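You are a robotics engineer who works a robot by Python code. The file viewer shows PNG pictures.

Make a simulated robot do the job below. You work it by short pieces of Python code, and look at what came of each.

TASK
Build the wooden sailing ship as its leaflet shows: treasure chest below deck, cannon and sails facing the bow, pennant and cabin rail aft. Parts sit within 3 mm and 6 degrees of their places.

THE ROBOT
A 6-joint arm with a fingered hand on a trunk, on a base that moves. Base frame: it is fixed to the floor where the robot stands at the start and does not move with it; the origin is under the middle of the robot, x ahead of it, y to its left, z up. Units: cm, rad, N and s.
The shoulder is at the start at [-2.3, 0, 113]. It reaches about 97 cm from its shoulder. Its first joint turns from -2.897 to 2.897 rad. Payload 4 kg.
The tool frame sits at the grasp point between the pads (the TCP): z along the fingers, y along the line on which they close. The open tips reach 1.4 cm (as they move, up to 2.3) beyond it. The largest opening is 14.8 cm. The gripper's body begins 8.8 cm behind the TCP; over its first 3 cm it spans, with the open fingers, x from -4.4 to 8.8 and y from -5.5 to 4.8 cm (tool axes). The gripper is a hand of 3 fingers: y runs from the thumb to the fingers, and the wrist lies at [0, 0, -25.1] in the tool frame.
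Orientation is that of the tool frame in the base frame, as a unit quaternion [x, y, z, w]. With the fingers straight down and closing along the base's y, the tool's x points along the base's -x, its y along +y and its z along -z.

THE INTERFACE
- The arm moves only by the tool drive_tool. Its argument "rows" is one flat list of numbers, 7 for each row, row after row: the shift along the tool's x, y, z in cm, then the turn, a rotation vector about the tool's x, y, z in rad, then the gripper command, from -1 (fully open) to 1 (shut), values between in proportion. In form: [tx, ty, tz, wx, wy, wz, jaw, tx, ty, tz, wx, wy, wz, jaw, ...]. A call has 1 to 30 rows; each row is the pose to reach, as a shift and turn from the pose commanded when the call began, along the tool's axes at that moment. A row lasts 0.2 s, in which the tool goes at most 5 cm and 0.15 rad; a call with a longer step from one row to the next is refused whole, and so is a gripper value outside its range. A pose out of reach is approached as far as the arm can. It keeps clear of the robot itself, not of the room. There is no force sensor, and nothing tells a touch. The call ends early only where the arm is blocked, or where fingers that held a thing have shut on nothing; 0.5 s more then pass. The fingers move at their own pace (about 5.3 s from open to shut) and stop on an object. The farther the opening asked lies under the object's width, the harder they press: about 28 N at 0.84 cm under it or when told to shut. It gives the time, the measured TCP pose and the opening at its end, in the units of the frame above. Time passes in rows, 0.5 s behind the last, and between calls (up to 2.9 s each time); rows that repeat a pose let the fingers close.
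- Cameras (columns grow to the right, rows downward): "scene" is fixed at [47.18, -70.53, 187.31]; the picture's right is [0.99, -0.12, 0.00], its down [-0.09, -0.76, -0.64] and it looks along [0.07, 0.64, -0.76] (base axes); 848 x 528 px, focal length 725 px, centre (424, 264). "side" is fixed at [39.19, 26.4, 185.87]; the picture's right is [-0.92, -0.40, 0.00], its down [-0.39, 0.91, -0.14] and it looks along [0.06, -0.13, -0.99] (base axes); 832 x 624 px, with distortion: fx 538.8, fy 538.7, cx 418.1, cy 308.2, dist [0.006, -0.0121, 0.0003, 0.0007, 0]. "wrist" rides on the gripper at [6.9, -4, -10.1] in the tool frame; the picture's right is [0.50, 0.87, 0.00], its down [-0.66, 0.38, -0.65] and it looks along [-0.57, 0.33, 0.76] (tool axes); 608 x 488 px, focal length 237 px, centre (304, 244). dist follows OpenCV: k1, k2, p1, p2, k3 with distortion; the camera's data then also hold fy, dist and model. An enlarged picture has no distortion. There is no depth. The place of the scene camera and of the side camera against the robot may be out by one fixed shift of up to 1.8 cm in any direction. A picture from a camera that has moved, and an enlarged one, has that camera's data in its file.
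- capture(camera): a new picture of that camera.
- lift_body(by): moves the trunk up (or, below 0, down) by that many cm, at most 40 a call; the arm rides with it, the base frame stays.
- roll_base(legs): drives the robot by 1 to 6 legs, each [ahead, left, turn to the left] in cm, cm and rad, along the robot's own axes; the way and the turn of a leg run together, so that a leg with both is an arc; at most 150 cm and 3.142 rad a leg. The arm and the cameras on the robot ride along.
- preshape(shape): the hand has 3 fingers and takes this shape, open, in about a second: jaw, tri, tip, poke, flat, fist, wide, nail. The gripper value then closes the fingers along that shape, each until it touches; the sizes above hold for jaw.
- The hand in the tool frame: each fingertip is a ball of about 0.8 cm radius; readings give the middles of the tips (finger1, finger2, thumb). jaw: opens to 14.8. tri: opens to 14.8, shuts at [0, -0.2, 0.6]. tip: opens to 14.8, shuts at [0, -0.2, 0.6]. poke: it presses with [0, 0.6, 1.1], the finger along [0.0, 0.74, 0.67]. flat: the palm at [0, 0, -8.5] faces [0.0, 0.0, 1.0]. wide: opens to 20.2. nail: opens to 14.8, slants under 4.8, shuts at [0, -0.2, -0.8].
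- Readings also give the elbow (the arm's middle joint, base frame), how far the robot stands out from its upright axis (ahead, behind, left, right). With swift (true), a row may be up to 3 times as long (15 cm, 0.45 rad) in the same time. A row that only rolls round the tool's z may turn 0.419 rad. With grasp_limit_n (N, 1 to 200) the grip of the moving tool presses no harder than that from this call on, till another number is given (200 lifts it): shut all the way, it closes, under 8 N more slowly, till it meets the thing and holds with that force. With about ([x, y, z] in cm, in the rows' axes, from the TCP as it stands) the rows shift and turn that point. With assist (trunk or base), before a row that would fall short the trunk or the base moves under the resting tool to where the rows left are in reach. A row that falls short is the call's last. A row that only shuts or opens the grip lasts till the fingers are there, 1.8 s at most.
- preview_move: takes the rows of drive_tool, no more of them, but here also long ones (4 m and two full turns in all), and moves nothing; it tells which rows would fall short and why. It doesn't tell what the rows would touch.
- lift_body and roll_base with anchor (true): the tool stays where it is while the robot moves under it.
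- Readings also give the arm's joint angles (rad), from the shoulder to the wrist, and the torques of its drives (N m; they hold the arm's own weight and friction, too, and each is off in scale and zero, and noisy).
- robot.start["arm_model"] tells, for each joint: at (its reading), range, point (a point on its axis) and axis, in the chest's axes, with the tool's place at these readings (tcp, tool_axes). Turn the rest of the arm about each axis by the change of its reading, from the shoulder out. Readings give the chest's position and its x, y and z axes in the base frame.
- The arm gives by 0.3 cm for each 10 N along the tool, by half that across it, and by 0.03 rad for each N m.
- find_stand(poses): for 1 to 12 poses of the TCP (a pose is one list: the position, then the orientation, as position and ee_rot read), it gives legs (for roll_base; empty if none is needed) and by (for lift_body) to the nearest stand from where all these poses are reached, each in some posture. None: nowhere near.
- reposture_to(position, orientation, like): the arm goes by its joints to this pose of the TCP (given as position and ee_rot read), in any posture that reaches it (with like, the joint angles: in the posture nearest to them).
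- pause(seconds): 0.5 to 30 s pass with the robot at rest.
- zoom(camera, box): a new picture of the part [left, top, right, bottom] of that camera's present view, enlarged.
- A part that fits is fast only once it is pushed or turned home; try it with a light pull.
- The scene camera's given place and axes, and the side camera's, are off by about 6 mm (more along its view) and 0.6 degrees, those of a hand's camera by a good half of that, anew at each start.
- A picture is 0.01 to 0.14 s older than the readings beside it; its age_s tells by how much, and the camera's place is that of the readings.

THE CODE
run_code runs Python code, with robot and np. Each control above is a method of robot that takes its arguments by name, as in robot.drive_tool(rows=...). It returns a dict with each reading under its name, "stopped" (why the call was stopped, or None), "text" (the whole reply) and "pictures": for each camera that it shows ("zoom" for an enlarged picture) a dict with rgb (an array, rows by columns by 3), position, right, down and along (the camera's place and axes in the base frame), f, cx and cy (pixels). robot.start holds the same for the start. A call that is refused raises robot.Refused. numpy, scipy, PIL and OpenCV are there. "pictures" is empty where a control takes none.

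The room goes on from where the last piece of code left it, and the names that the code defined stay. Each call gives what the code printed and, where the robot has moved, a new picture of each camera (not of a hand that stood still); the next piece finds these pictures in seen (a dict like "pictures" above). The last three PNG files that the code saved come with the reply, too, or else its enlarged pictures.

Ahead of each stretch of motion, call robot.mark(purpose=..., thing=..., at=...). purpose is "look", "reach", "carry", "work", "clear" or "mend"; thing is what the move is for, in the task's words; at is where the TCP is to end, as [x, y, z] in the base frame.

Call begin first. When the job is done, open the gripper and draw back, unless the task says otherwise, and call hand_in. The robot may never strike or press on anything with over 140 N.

Request:
begin()

```text
The code runs in /workdir/runs/start0.
clock: 0.0
position: [34.48, -22.05, 107.45]
ee_rot: [0.0, 1.0, 0.0, 0.0]
width: 14.81
shape: jaw
fingertips: [[7.09, 4.07, 0.63], [-7.11, 4.07, 0.58], [-0.08, -8.17, 0.54]]
joint angles: [0.574, 0.117, 0.0, 1.939, 0.084, 0.979, -2.189]
joint torques: [1.02, -14.9, 0.72, -4.39, -0.06, -0.02, -0.09]
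elbow: [9.39, -4.19, 148.49]
trunk travel left (down, up): [-27.9, 3.8]
robot x, y, heading: [-0.09, -0.0, -0.006]
stands out: [42.8, 27.5, 33.7, 31.1]
chest position: [-5.28, 0.06, 113.27]
chest axes: [[0.9918, 0.0, -0.1275], [0.0, 1.0, 0.0], [0.1275, 0.0, 0.9918]]
at 0 s; pictures: scene, wrist, side
```

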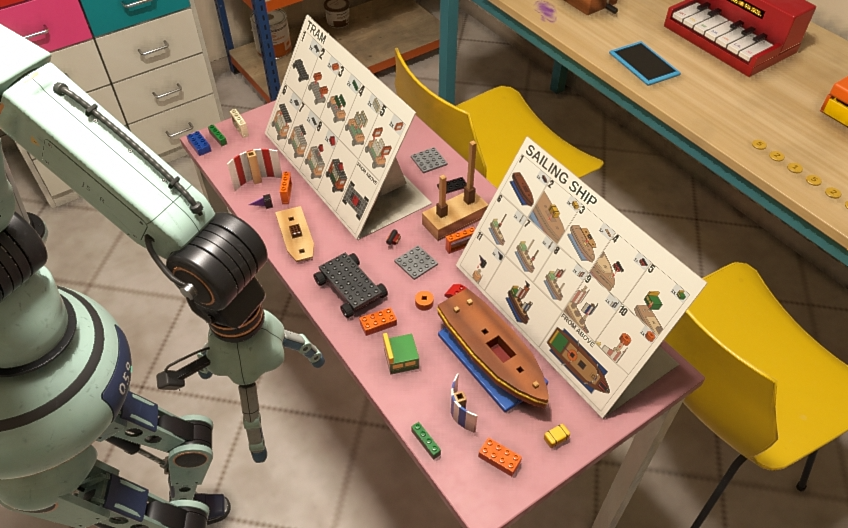

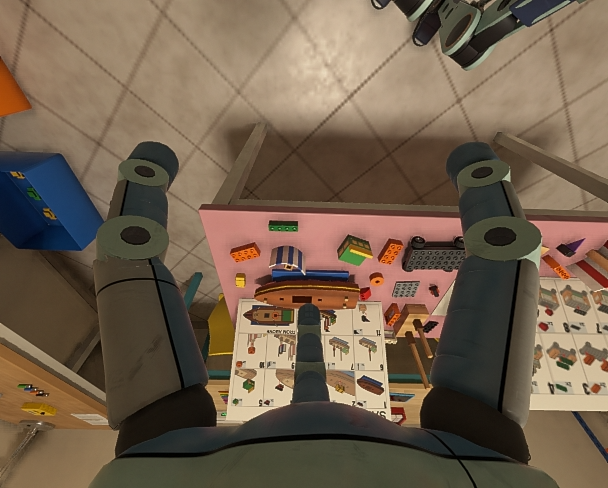

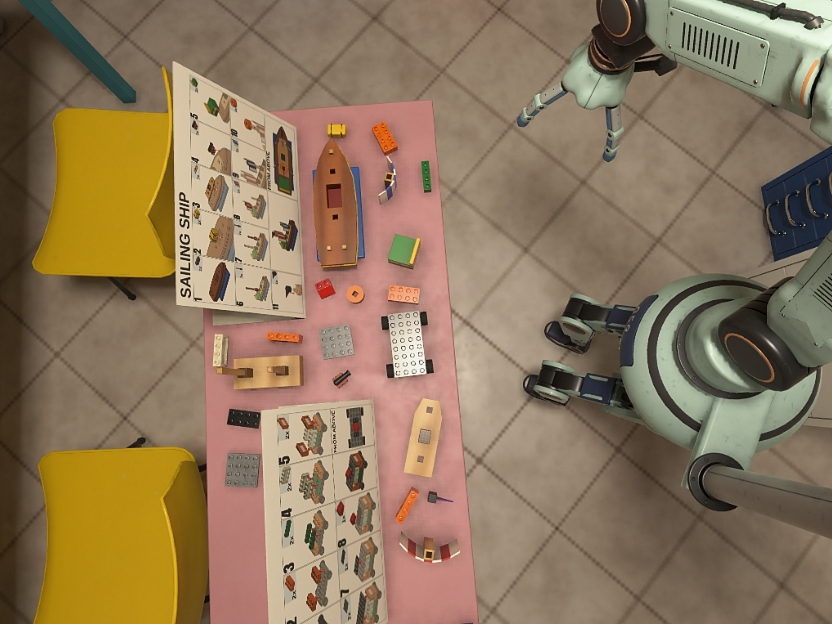

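```python
from PIL import Image
print(robot.start.keys())
print(robot.start['arm_model'])
for k,v in robot.start['pictures'].items():
    print(k,{a:b for a,b in v.items() if a!='rgb'})
def zs(cam,box,name=None):
    r=robot.zoom(camera=cam,box=box)
    p=r['pictures']['zoom']
    if name: Image.fromarray(p['rgb']).save(name)
    return p
p=zs('scene',[450,130,710,420],'a.png'); print(p['rgb'].shape,{a:b for a,b in p.items() if a!='rgb'})
p=zs('side',[165,55,315,325],'b.png'); print(p['rgb'].shape)
```

```text
dict_keys(['stopped', 'text', 'clock', 'position', 'ee_rot', 'width', 'shape', 'fingertips', 'joint angles', 'joint torques', 'elbow', 'trunk travel left (down, up)', 'robot x, y, heading', 'stands out', 'chest position', 'chest axes', 'pictures', 'arm_model'])
{'at': [0.57421, 0.11764, 0.0, 1.93871, 0.08378, 0.97913, -2.18812], 'range': [[-2.86234, 2.86234], [-1.46608, 2.05949], [0.0, 0.0], [0.03491, 2.56563], [-2.86234, 2.86234], [-2.00713, 2.00713], [-3.00197, 3.00197]], 'point': [[3.0, 0.0, -16.75], [3.0, 0.0, 0.0], [4.11, -0.72, 11.15], [9.86, -4.44, 36.73], [19.56, -10.72, 34.93], [37.01, -22.01, 23.96], [37.91, -22.01, 17.02]], 'axis': [[0.0, 0.0, -1.0], [0.5432, 0.8396, 0.0], [0.0, 0.0, 0.0], [0.5432, 0.8396, 0.0], [0.7425, -0.4804, -0.4668], [0.5741, 0.8155, 0.0739], [0.1276, 0.0001, -0.9918]], 'slides': [False, False, False, False, False, False, False], 'tcp': [40.21, -22.0, -0.9], 'tool_axes': [[-0.9918, 0.0, -0.1276], [0.0, 1.0, 0.0001], [0.1276, 0.0001, -0.9918]]}
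scene {'position': array([ 47.18, -70.53, 187.31]), 'right': array([ 0.9933, -0.1157,  0.    ]), 'down': array([-0.0885, -0.7598, -0.6441]), 'along': array([ 0.0746,  0.6398, -0.7649]), 'f': 725.3, 'cx': 424.0, 'cy': 264.0, 'age_s': 0.068}
wrist {'position': array([ 27.72, -25.92, 117.63]), 'right': array([-5.009e-01,  8.655e-01, -7.000e-04]), 'down': array([0.6552, 0.3797, 0.6532]), 'along': array([ 0.5657,  0.3267, -0.7572]), 'f': 236.9, 'cx': 304.0, 'cy': 244.0, 'age_s': 0.034}
side {'position': array([ 39.19,  26.4 , 185.87]), 'right': array([-0.9181, -0.3963,  0.    ]), 'down': array([-0.3923,  0.9088, -0.142 ]), 'along': array([ 0.0563, -0.1304, -0.9899]), 'f': 538.8, 'cx': 418.1, 'cy': 308.2, 'fy': 538.7, 'dist': array([ 0.006 , -0.0121,  0.0003,  0.0007,  0.    ]), 'model': 'radial', 'age_s': 0.079}
(528, 848, 3) {'position': array([ 47.18, -70.53, 187.31]), 'right': array([ 0.9933, -0.1157,  0.    ]), 'down': array([-0.0885, -0.7598, -0.6441]), 'along': array([ 0.0746,  0.6398, -0.7649]), 'f': 1320.6, 'cx': 140.0, 'cy': 244.0, 'age_s': 0.068}
(627, 832, 3)
at 0 s; pictures: a.png, b.png
```

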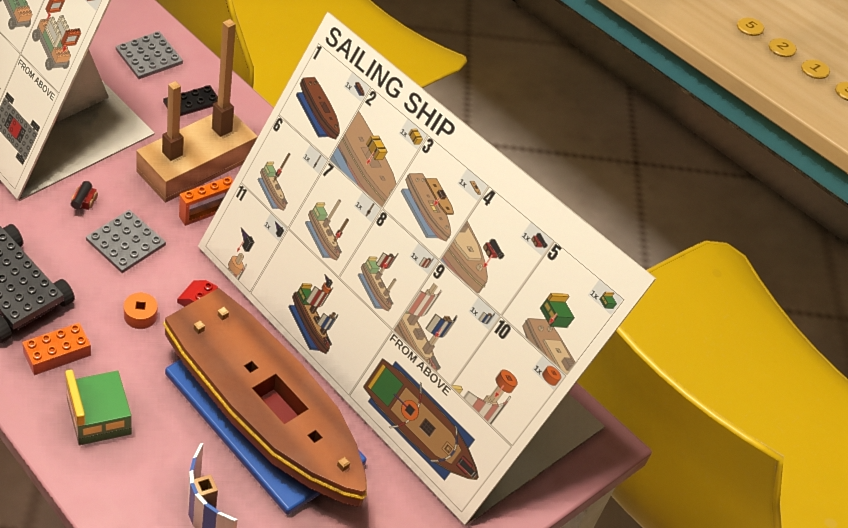

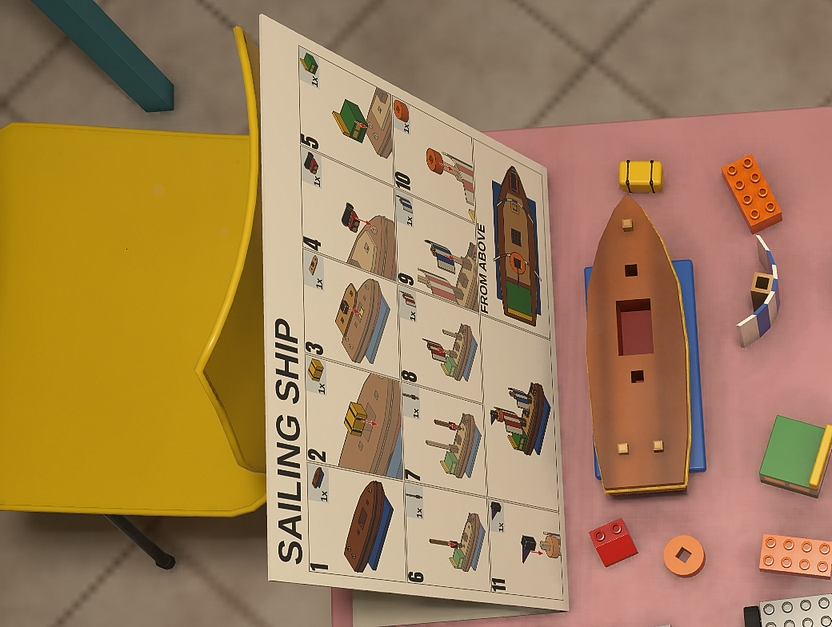

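```python
import cv2
def mosaic(cam,box,S=6):
    # returns undistorted hi-res picture of the base view region 'box'
    base=robot.start['pictures'][cam]
    H,W=base['rgb'].shape[:2]
    tw,th=W/S,H/S
    x0,y0,x1,y1=box
    f=base['f']*S; cx=(base['cx']-x0)*S; cy=(base['cy']-y0)*S
    out=np.zeros((int((y1-y0)*S),int((x1-x0)*S),3),np.uint8)
    nx=int(np.ceil((x1-x0)/(tw-8))); ny=int(np.ceil((y1-y0)/(th-8)))
    for i in range(nx):
        for j in range(ny):
            l=min(max(x0-3+i*(tw-8),0),W-tw); t=min(max(y0-3+j*(th-8),0),H-th)
            p=robot.zoom(camera=cam,box=[l,t,l+tw,t+th])['pictures']['zoom']
            s=f/p['f']
            M=np.array([[s,0,cx-s*p['cx']],[0,s,cy-s*p['cy']]])
            w=cv2.warpAffine(p['rgb'],M,out.shape[1::-1],flags=cv2.INTER_CUBIC)
            m=cv2.warpAffine(np.full(p['rgb'].shape[:2],255,np.uint8),M,out.shape[1::-1])
            m=cv2.erode(m,np.ones((7,7),np.uint8))==255
            out[m]=w[m]
    d={k:p[k] for k in ('position','right','down','along')}
    d.update(rgb=out,f=f,cx=cx,cy=cy)
    return d
SC=mosaic('scene',[170,90,720,528])
SD=mosaic('side',[160,50,490,600])
Image.fromarray(SC['rgb']).save('SC.jpg',quality=95);Image.fromarray(SD['rgb']).save('SD.jpg',quality=95)
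src=(np.array([[527,137],[705,284],[604,417],[457,266]])-[170,90])*6
Hm=cv2.getPerspectiveTransform(src.astype(np.float32),np.float32([[0,0],[2000,0],[2000,1400],[0,1400]]))
L=cv2.warpPerspective(SC['rgb'],Hm,(2000,1400),flags=cv2.INTER_CUBIC)
Image.fromarray(L).save('leaf.png')
```

```text
at 0 s; pictures: leaf.png
```

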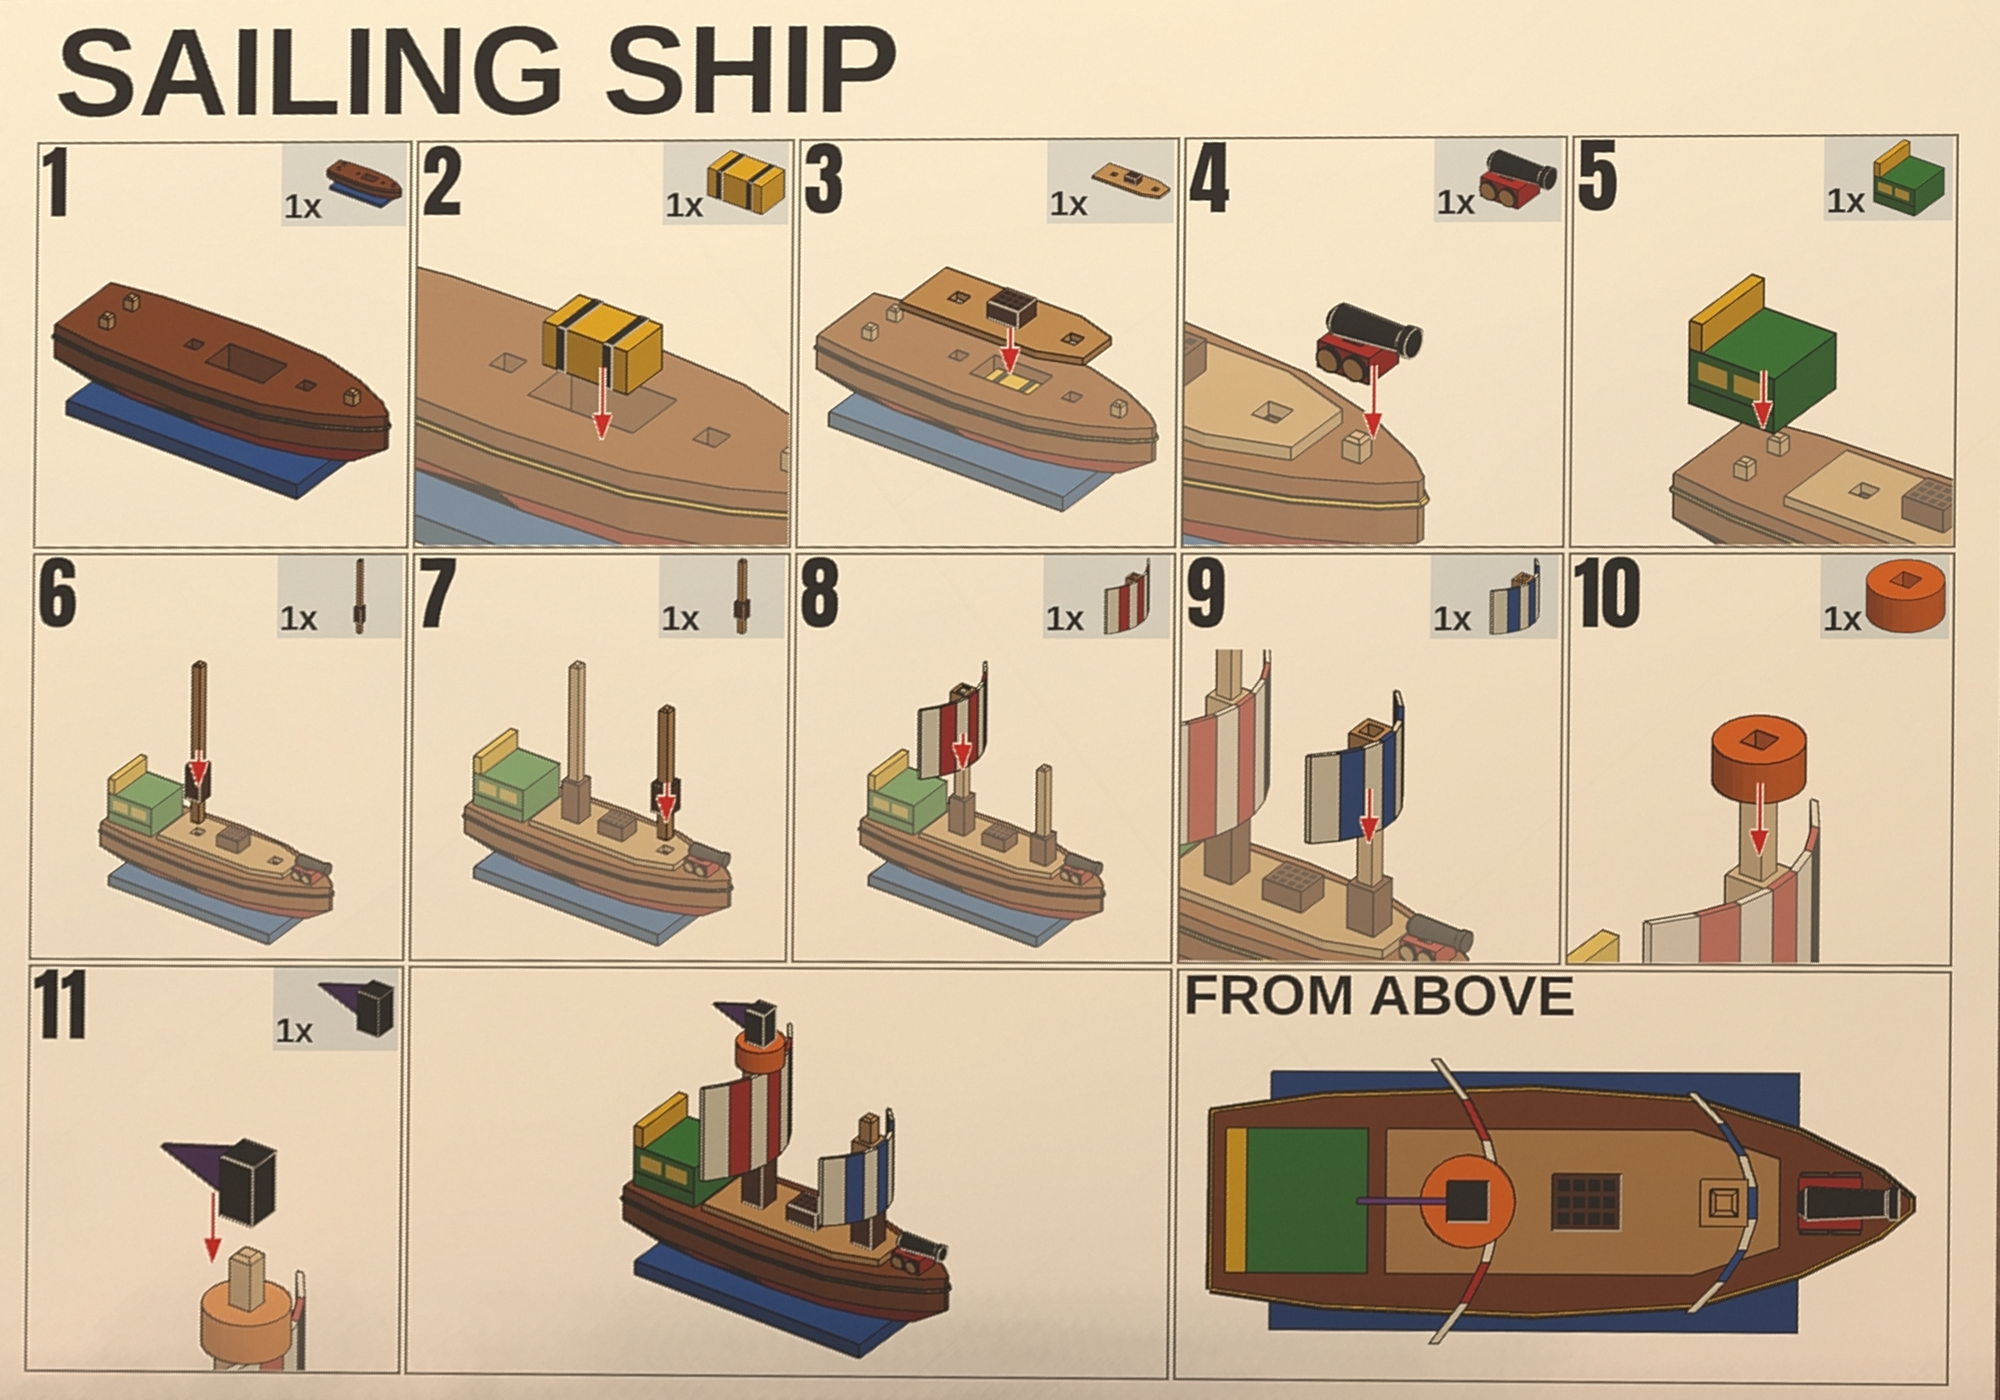

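```python
def crop(P,box,name,s=1,grid=50):
    x0,y0,x1,y1=[int(v) for v in box]
    x0=max(x0,0);y0=max(y0,0)
    im=P['rgb'][y0:y1,x0:x1].copy()
    im=cv2.resize(im,None,fx=s,fy=s,interpolation=cv2.INTER_CUBIC)
    if grid:
        for x in range((x0//grid+1)*grid,x1,grid):
            X=int((x-x0)*s); cv2.line(im,(X,0),(X,8),(255,255,255),1); cv2.putText(im,str(x),(X-14,20),0,0.38,(255,255,255),1)
        for y in range((y0//grid+1)*grid,y1,grid):
            Y=int((y-y0)*s); cv2.line(im,(0,Y),(8,Y),(255,255,255),1); cv2.putText(im,str(y),(10,Y+4),0,0.38,(255,255,255),1)
    if name: Image.fromarray(im).save(name)
    return im
crop(SD,[700,300,1700,1600],'a.png',1,100)
crop(SD,[250,1550,1900,3200],'b.png',1,100)
crop(SC,[1100,1100,2600,2400],'c.png',1,100)
```

```text
at 0 s; pictures: a.png, b.png, c.png
```

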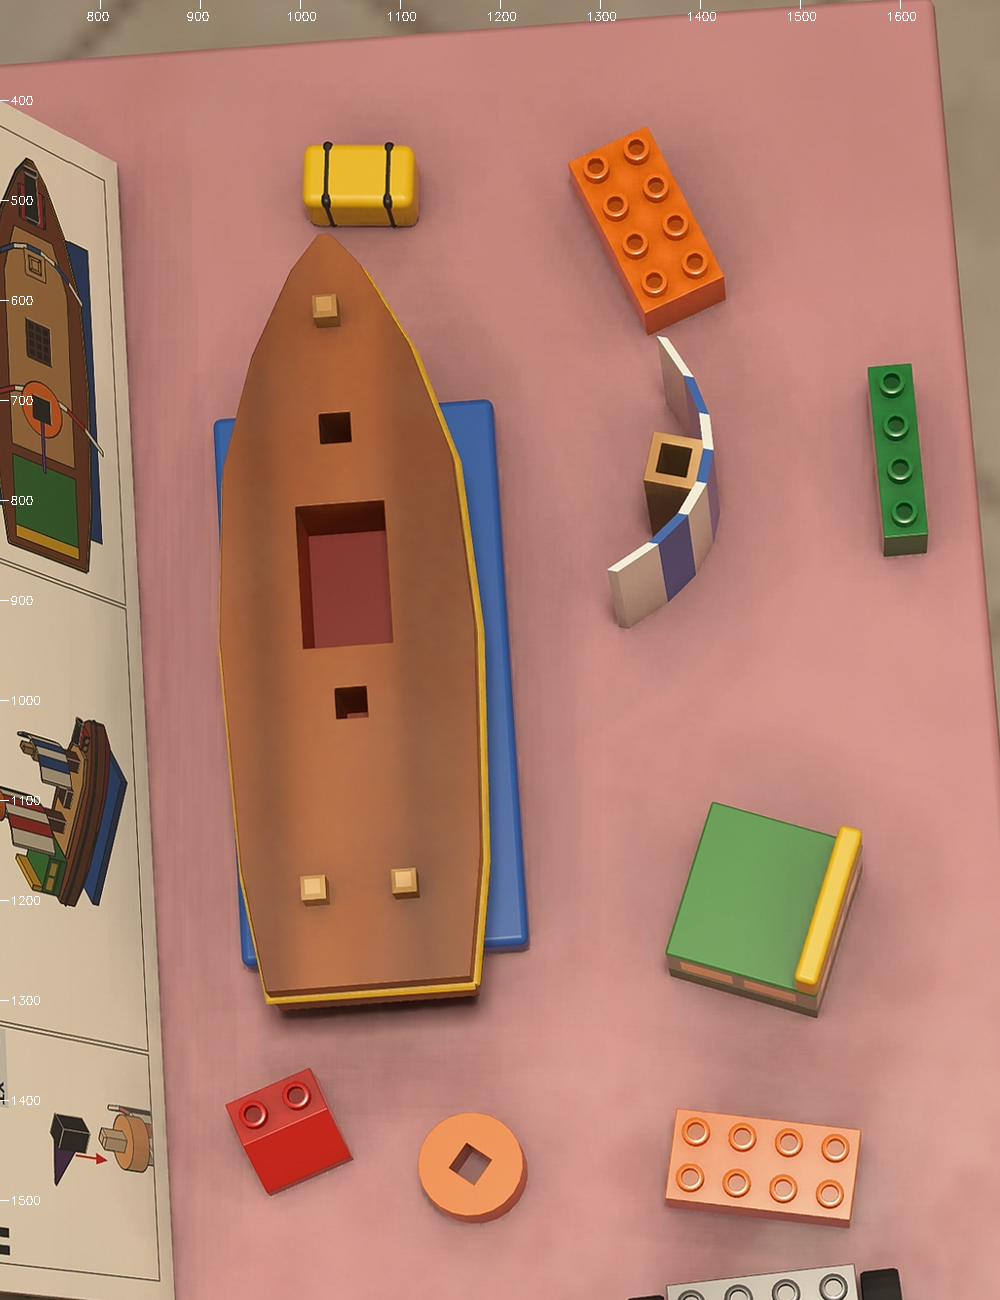

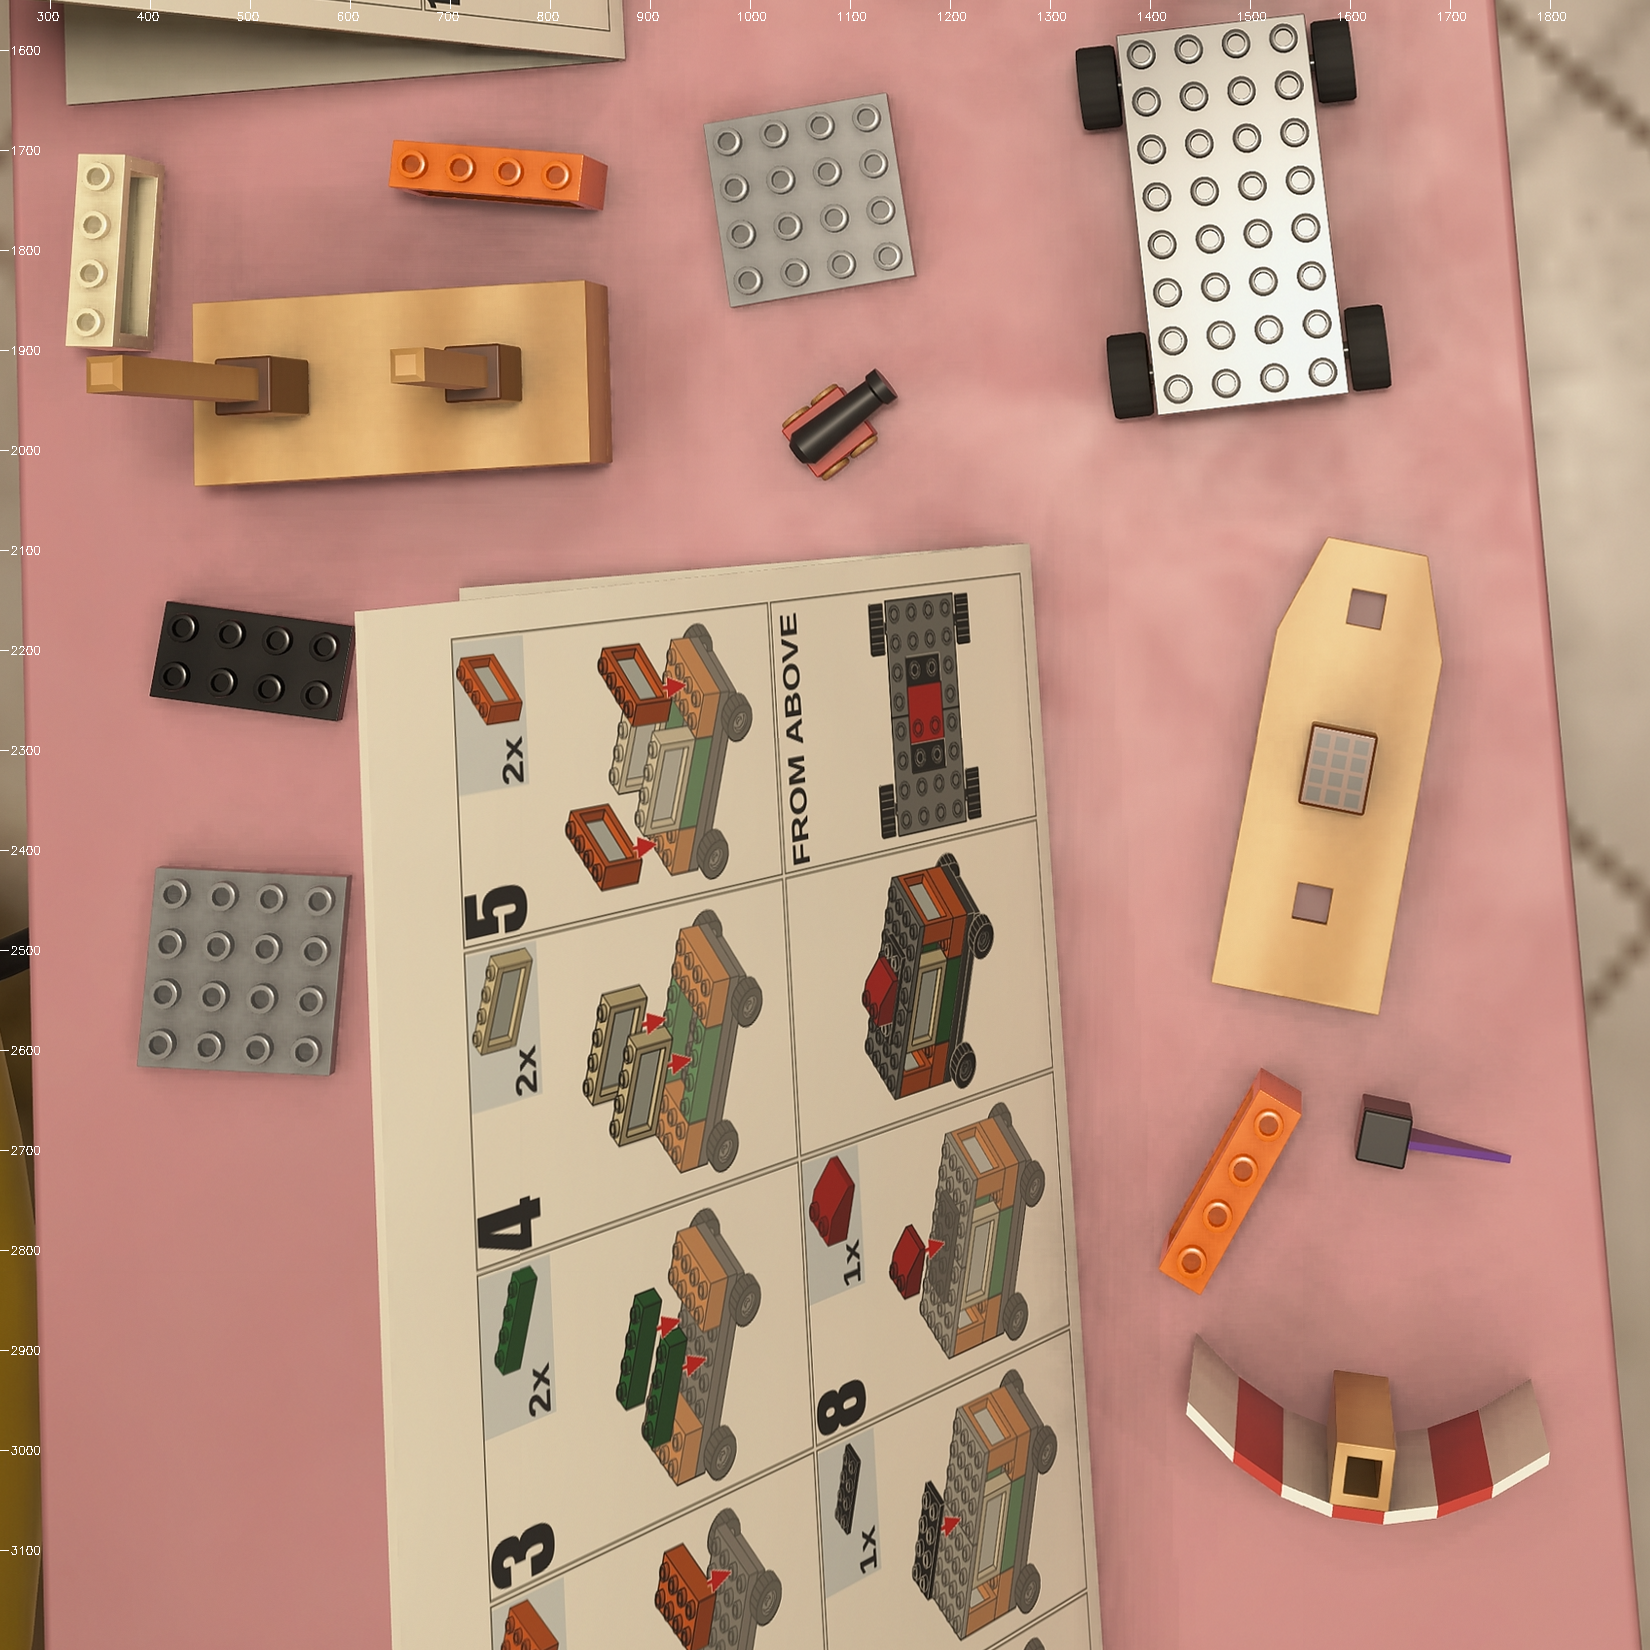

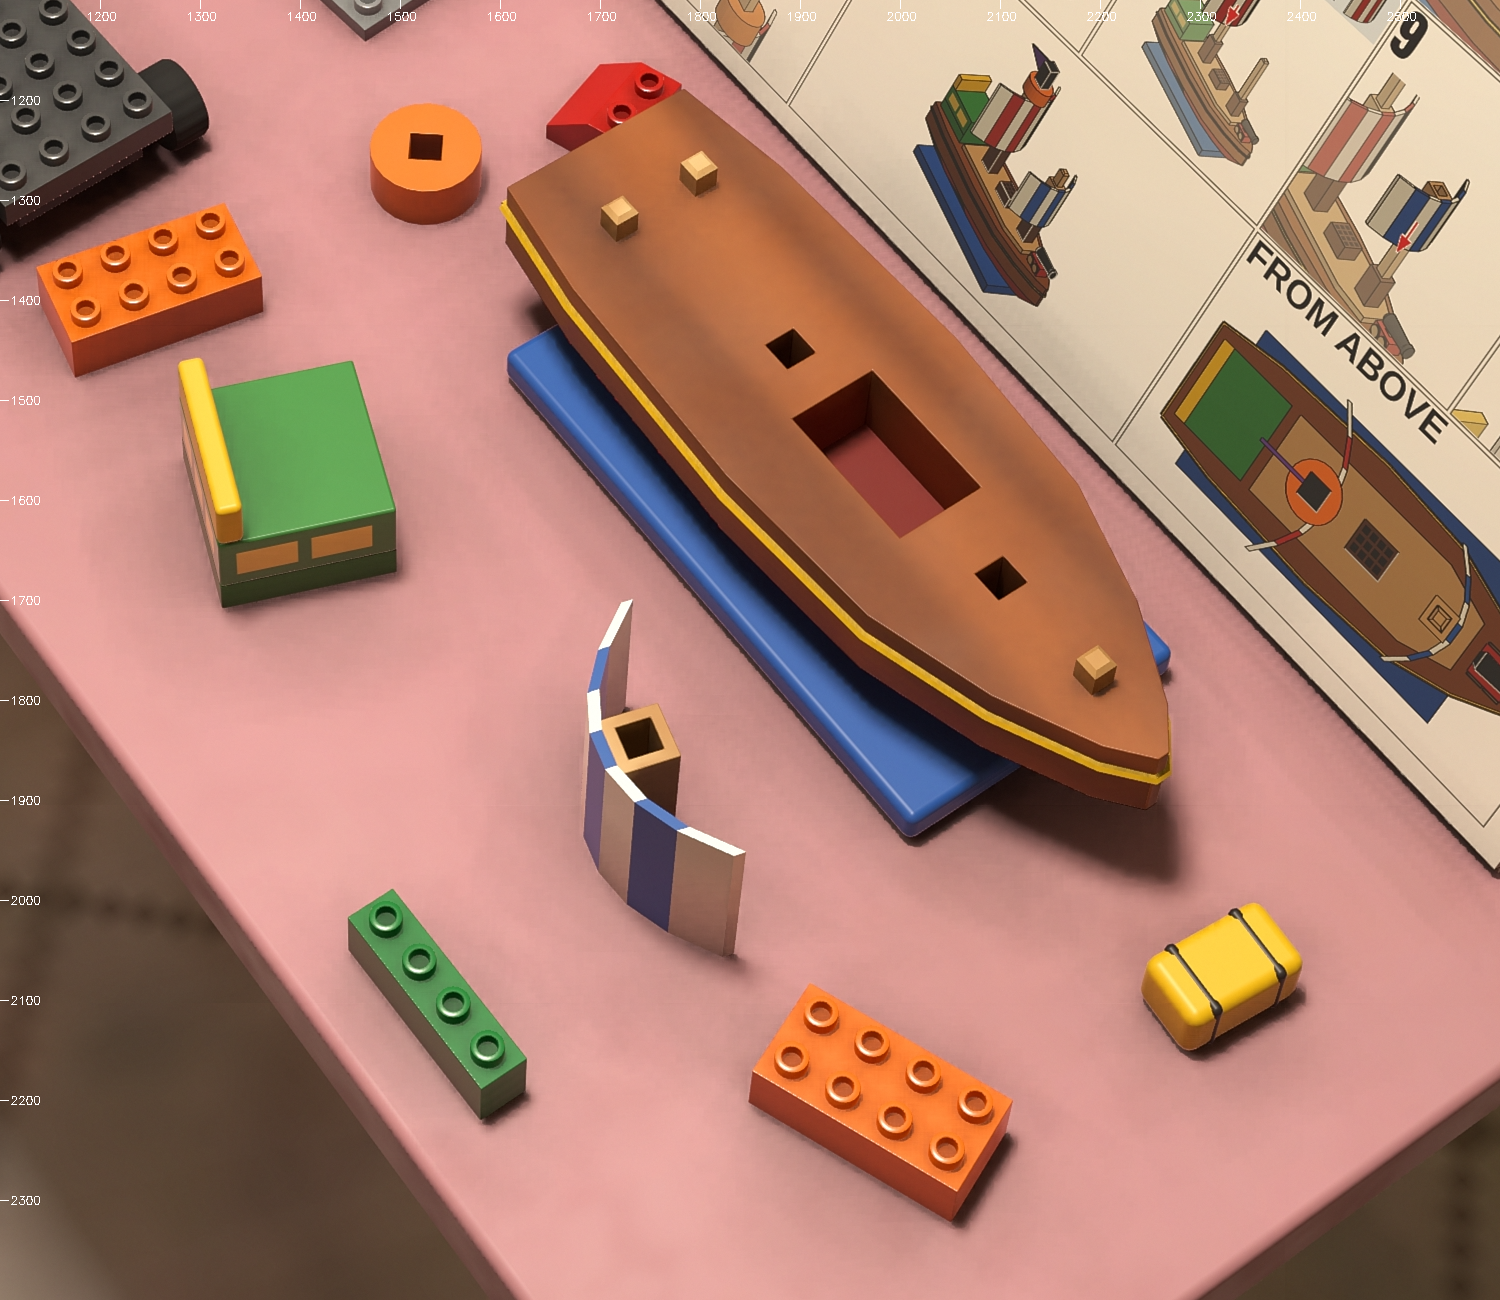

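```python
crop(SC,[250,250,2000,1150],'a.png',1,100)
```

```text
at 0 s; pictures: a.png
```

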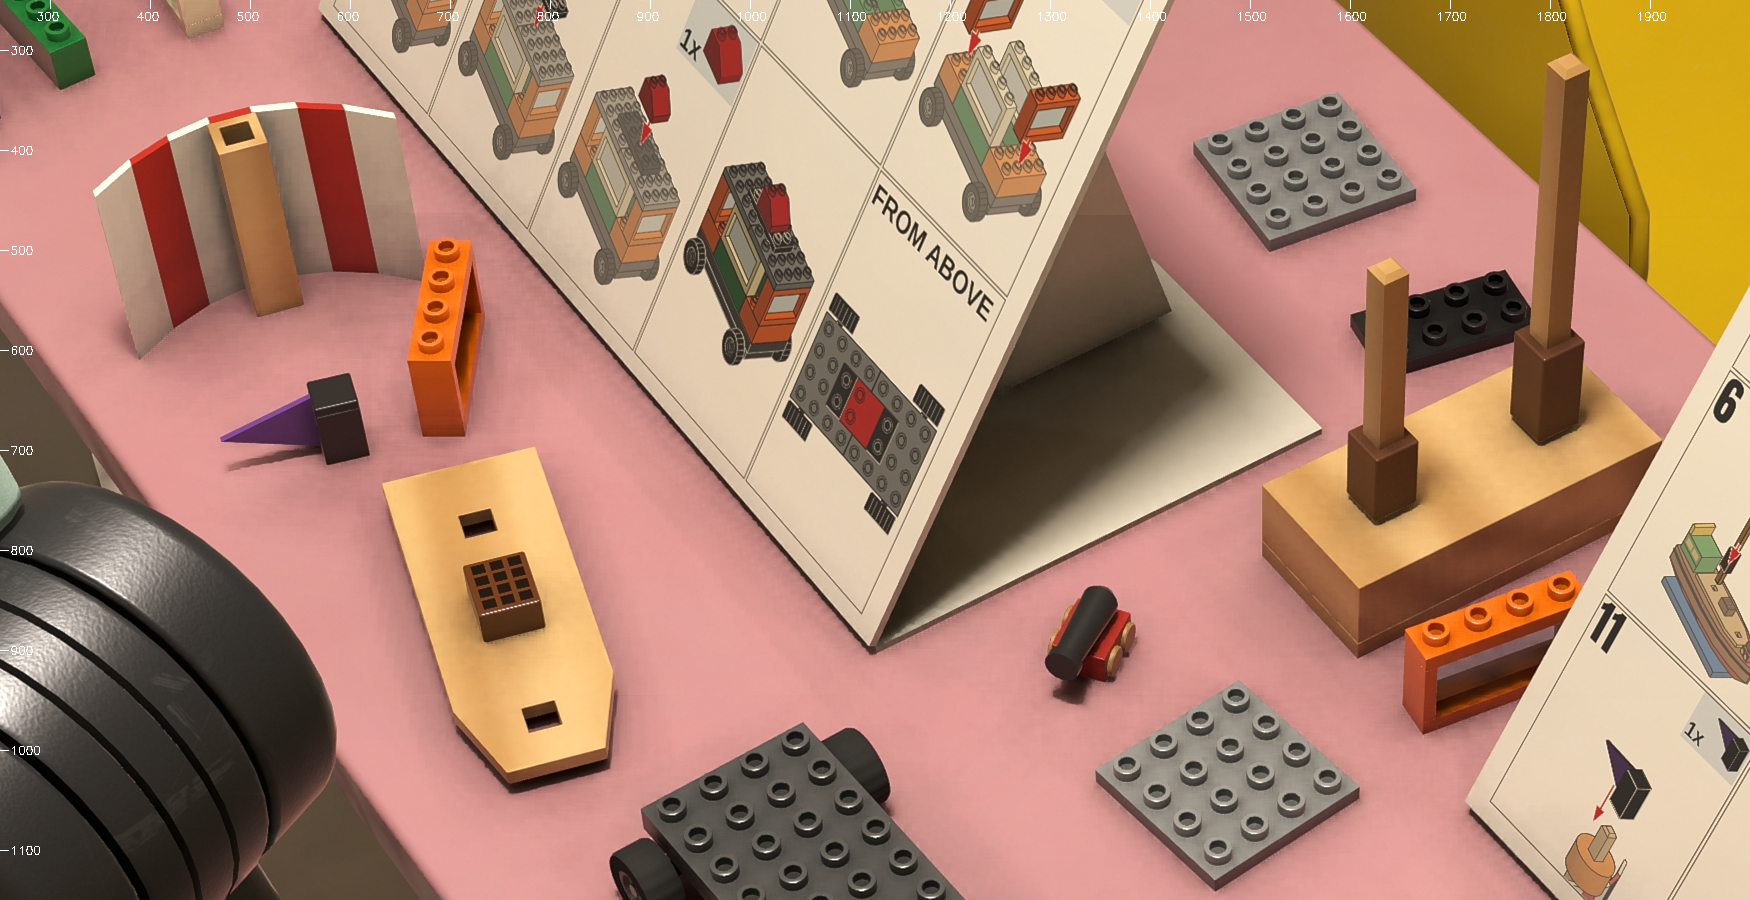

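```python
WR=mosaic('wrist',[190,190,608,430])
Image.fromarray(WR['rgb']).save('WR.jpg',quality=95)
crop(WR,[0,0,1700,1400],'a.png',1,100)
HS=zs('side',[500,10,700,170],'b.png')
HC=zs('scene',[140,270,360,470],'c.png')
```

```text
at 0 s; pictures: a.png, b.png, c.png
```

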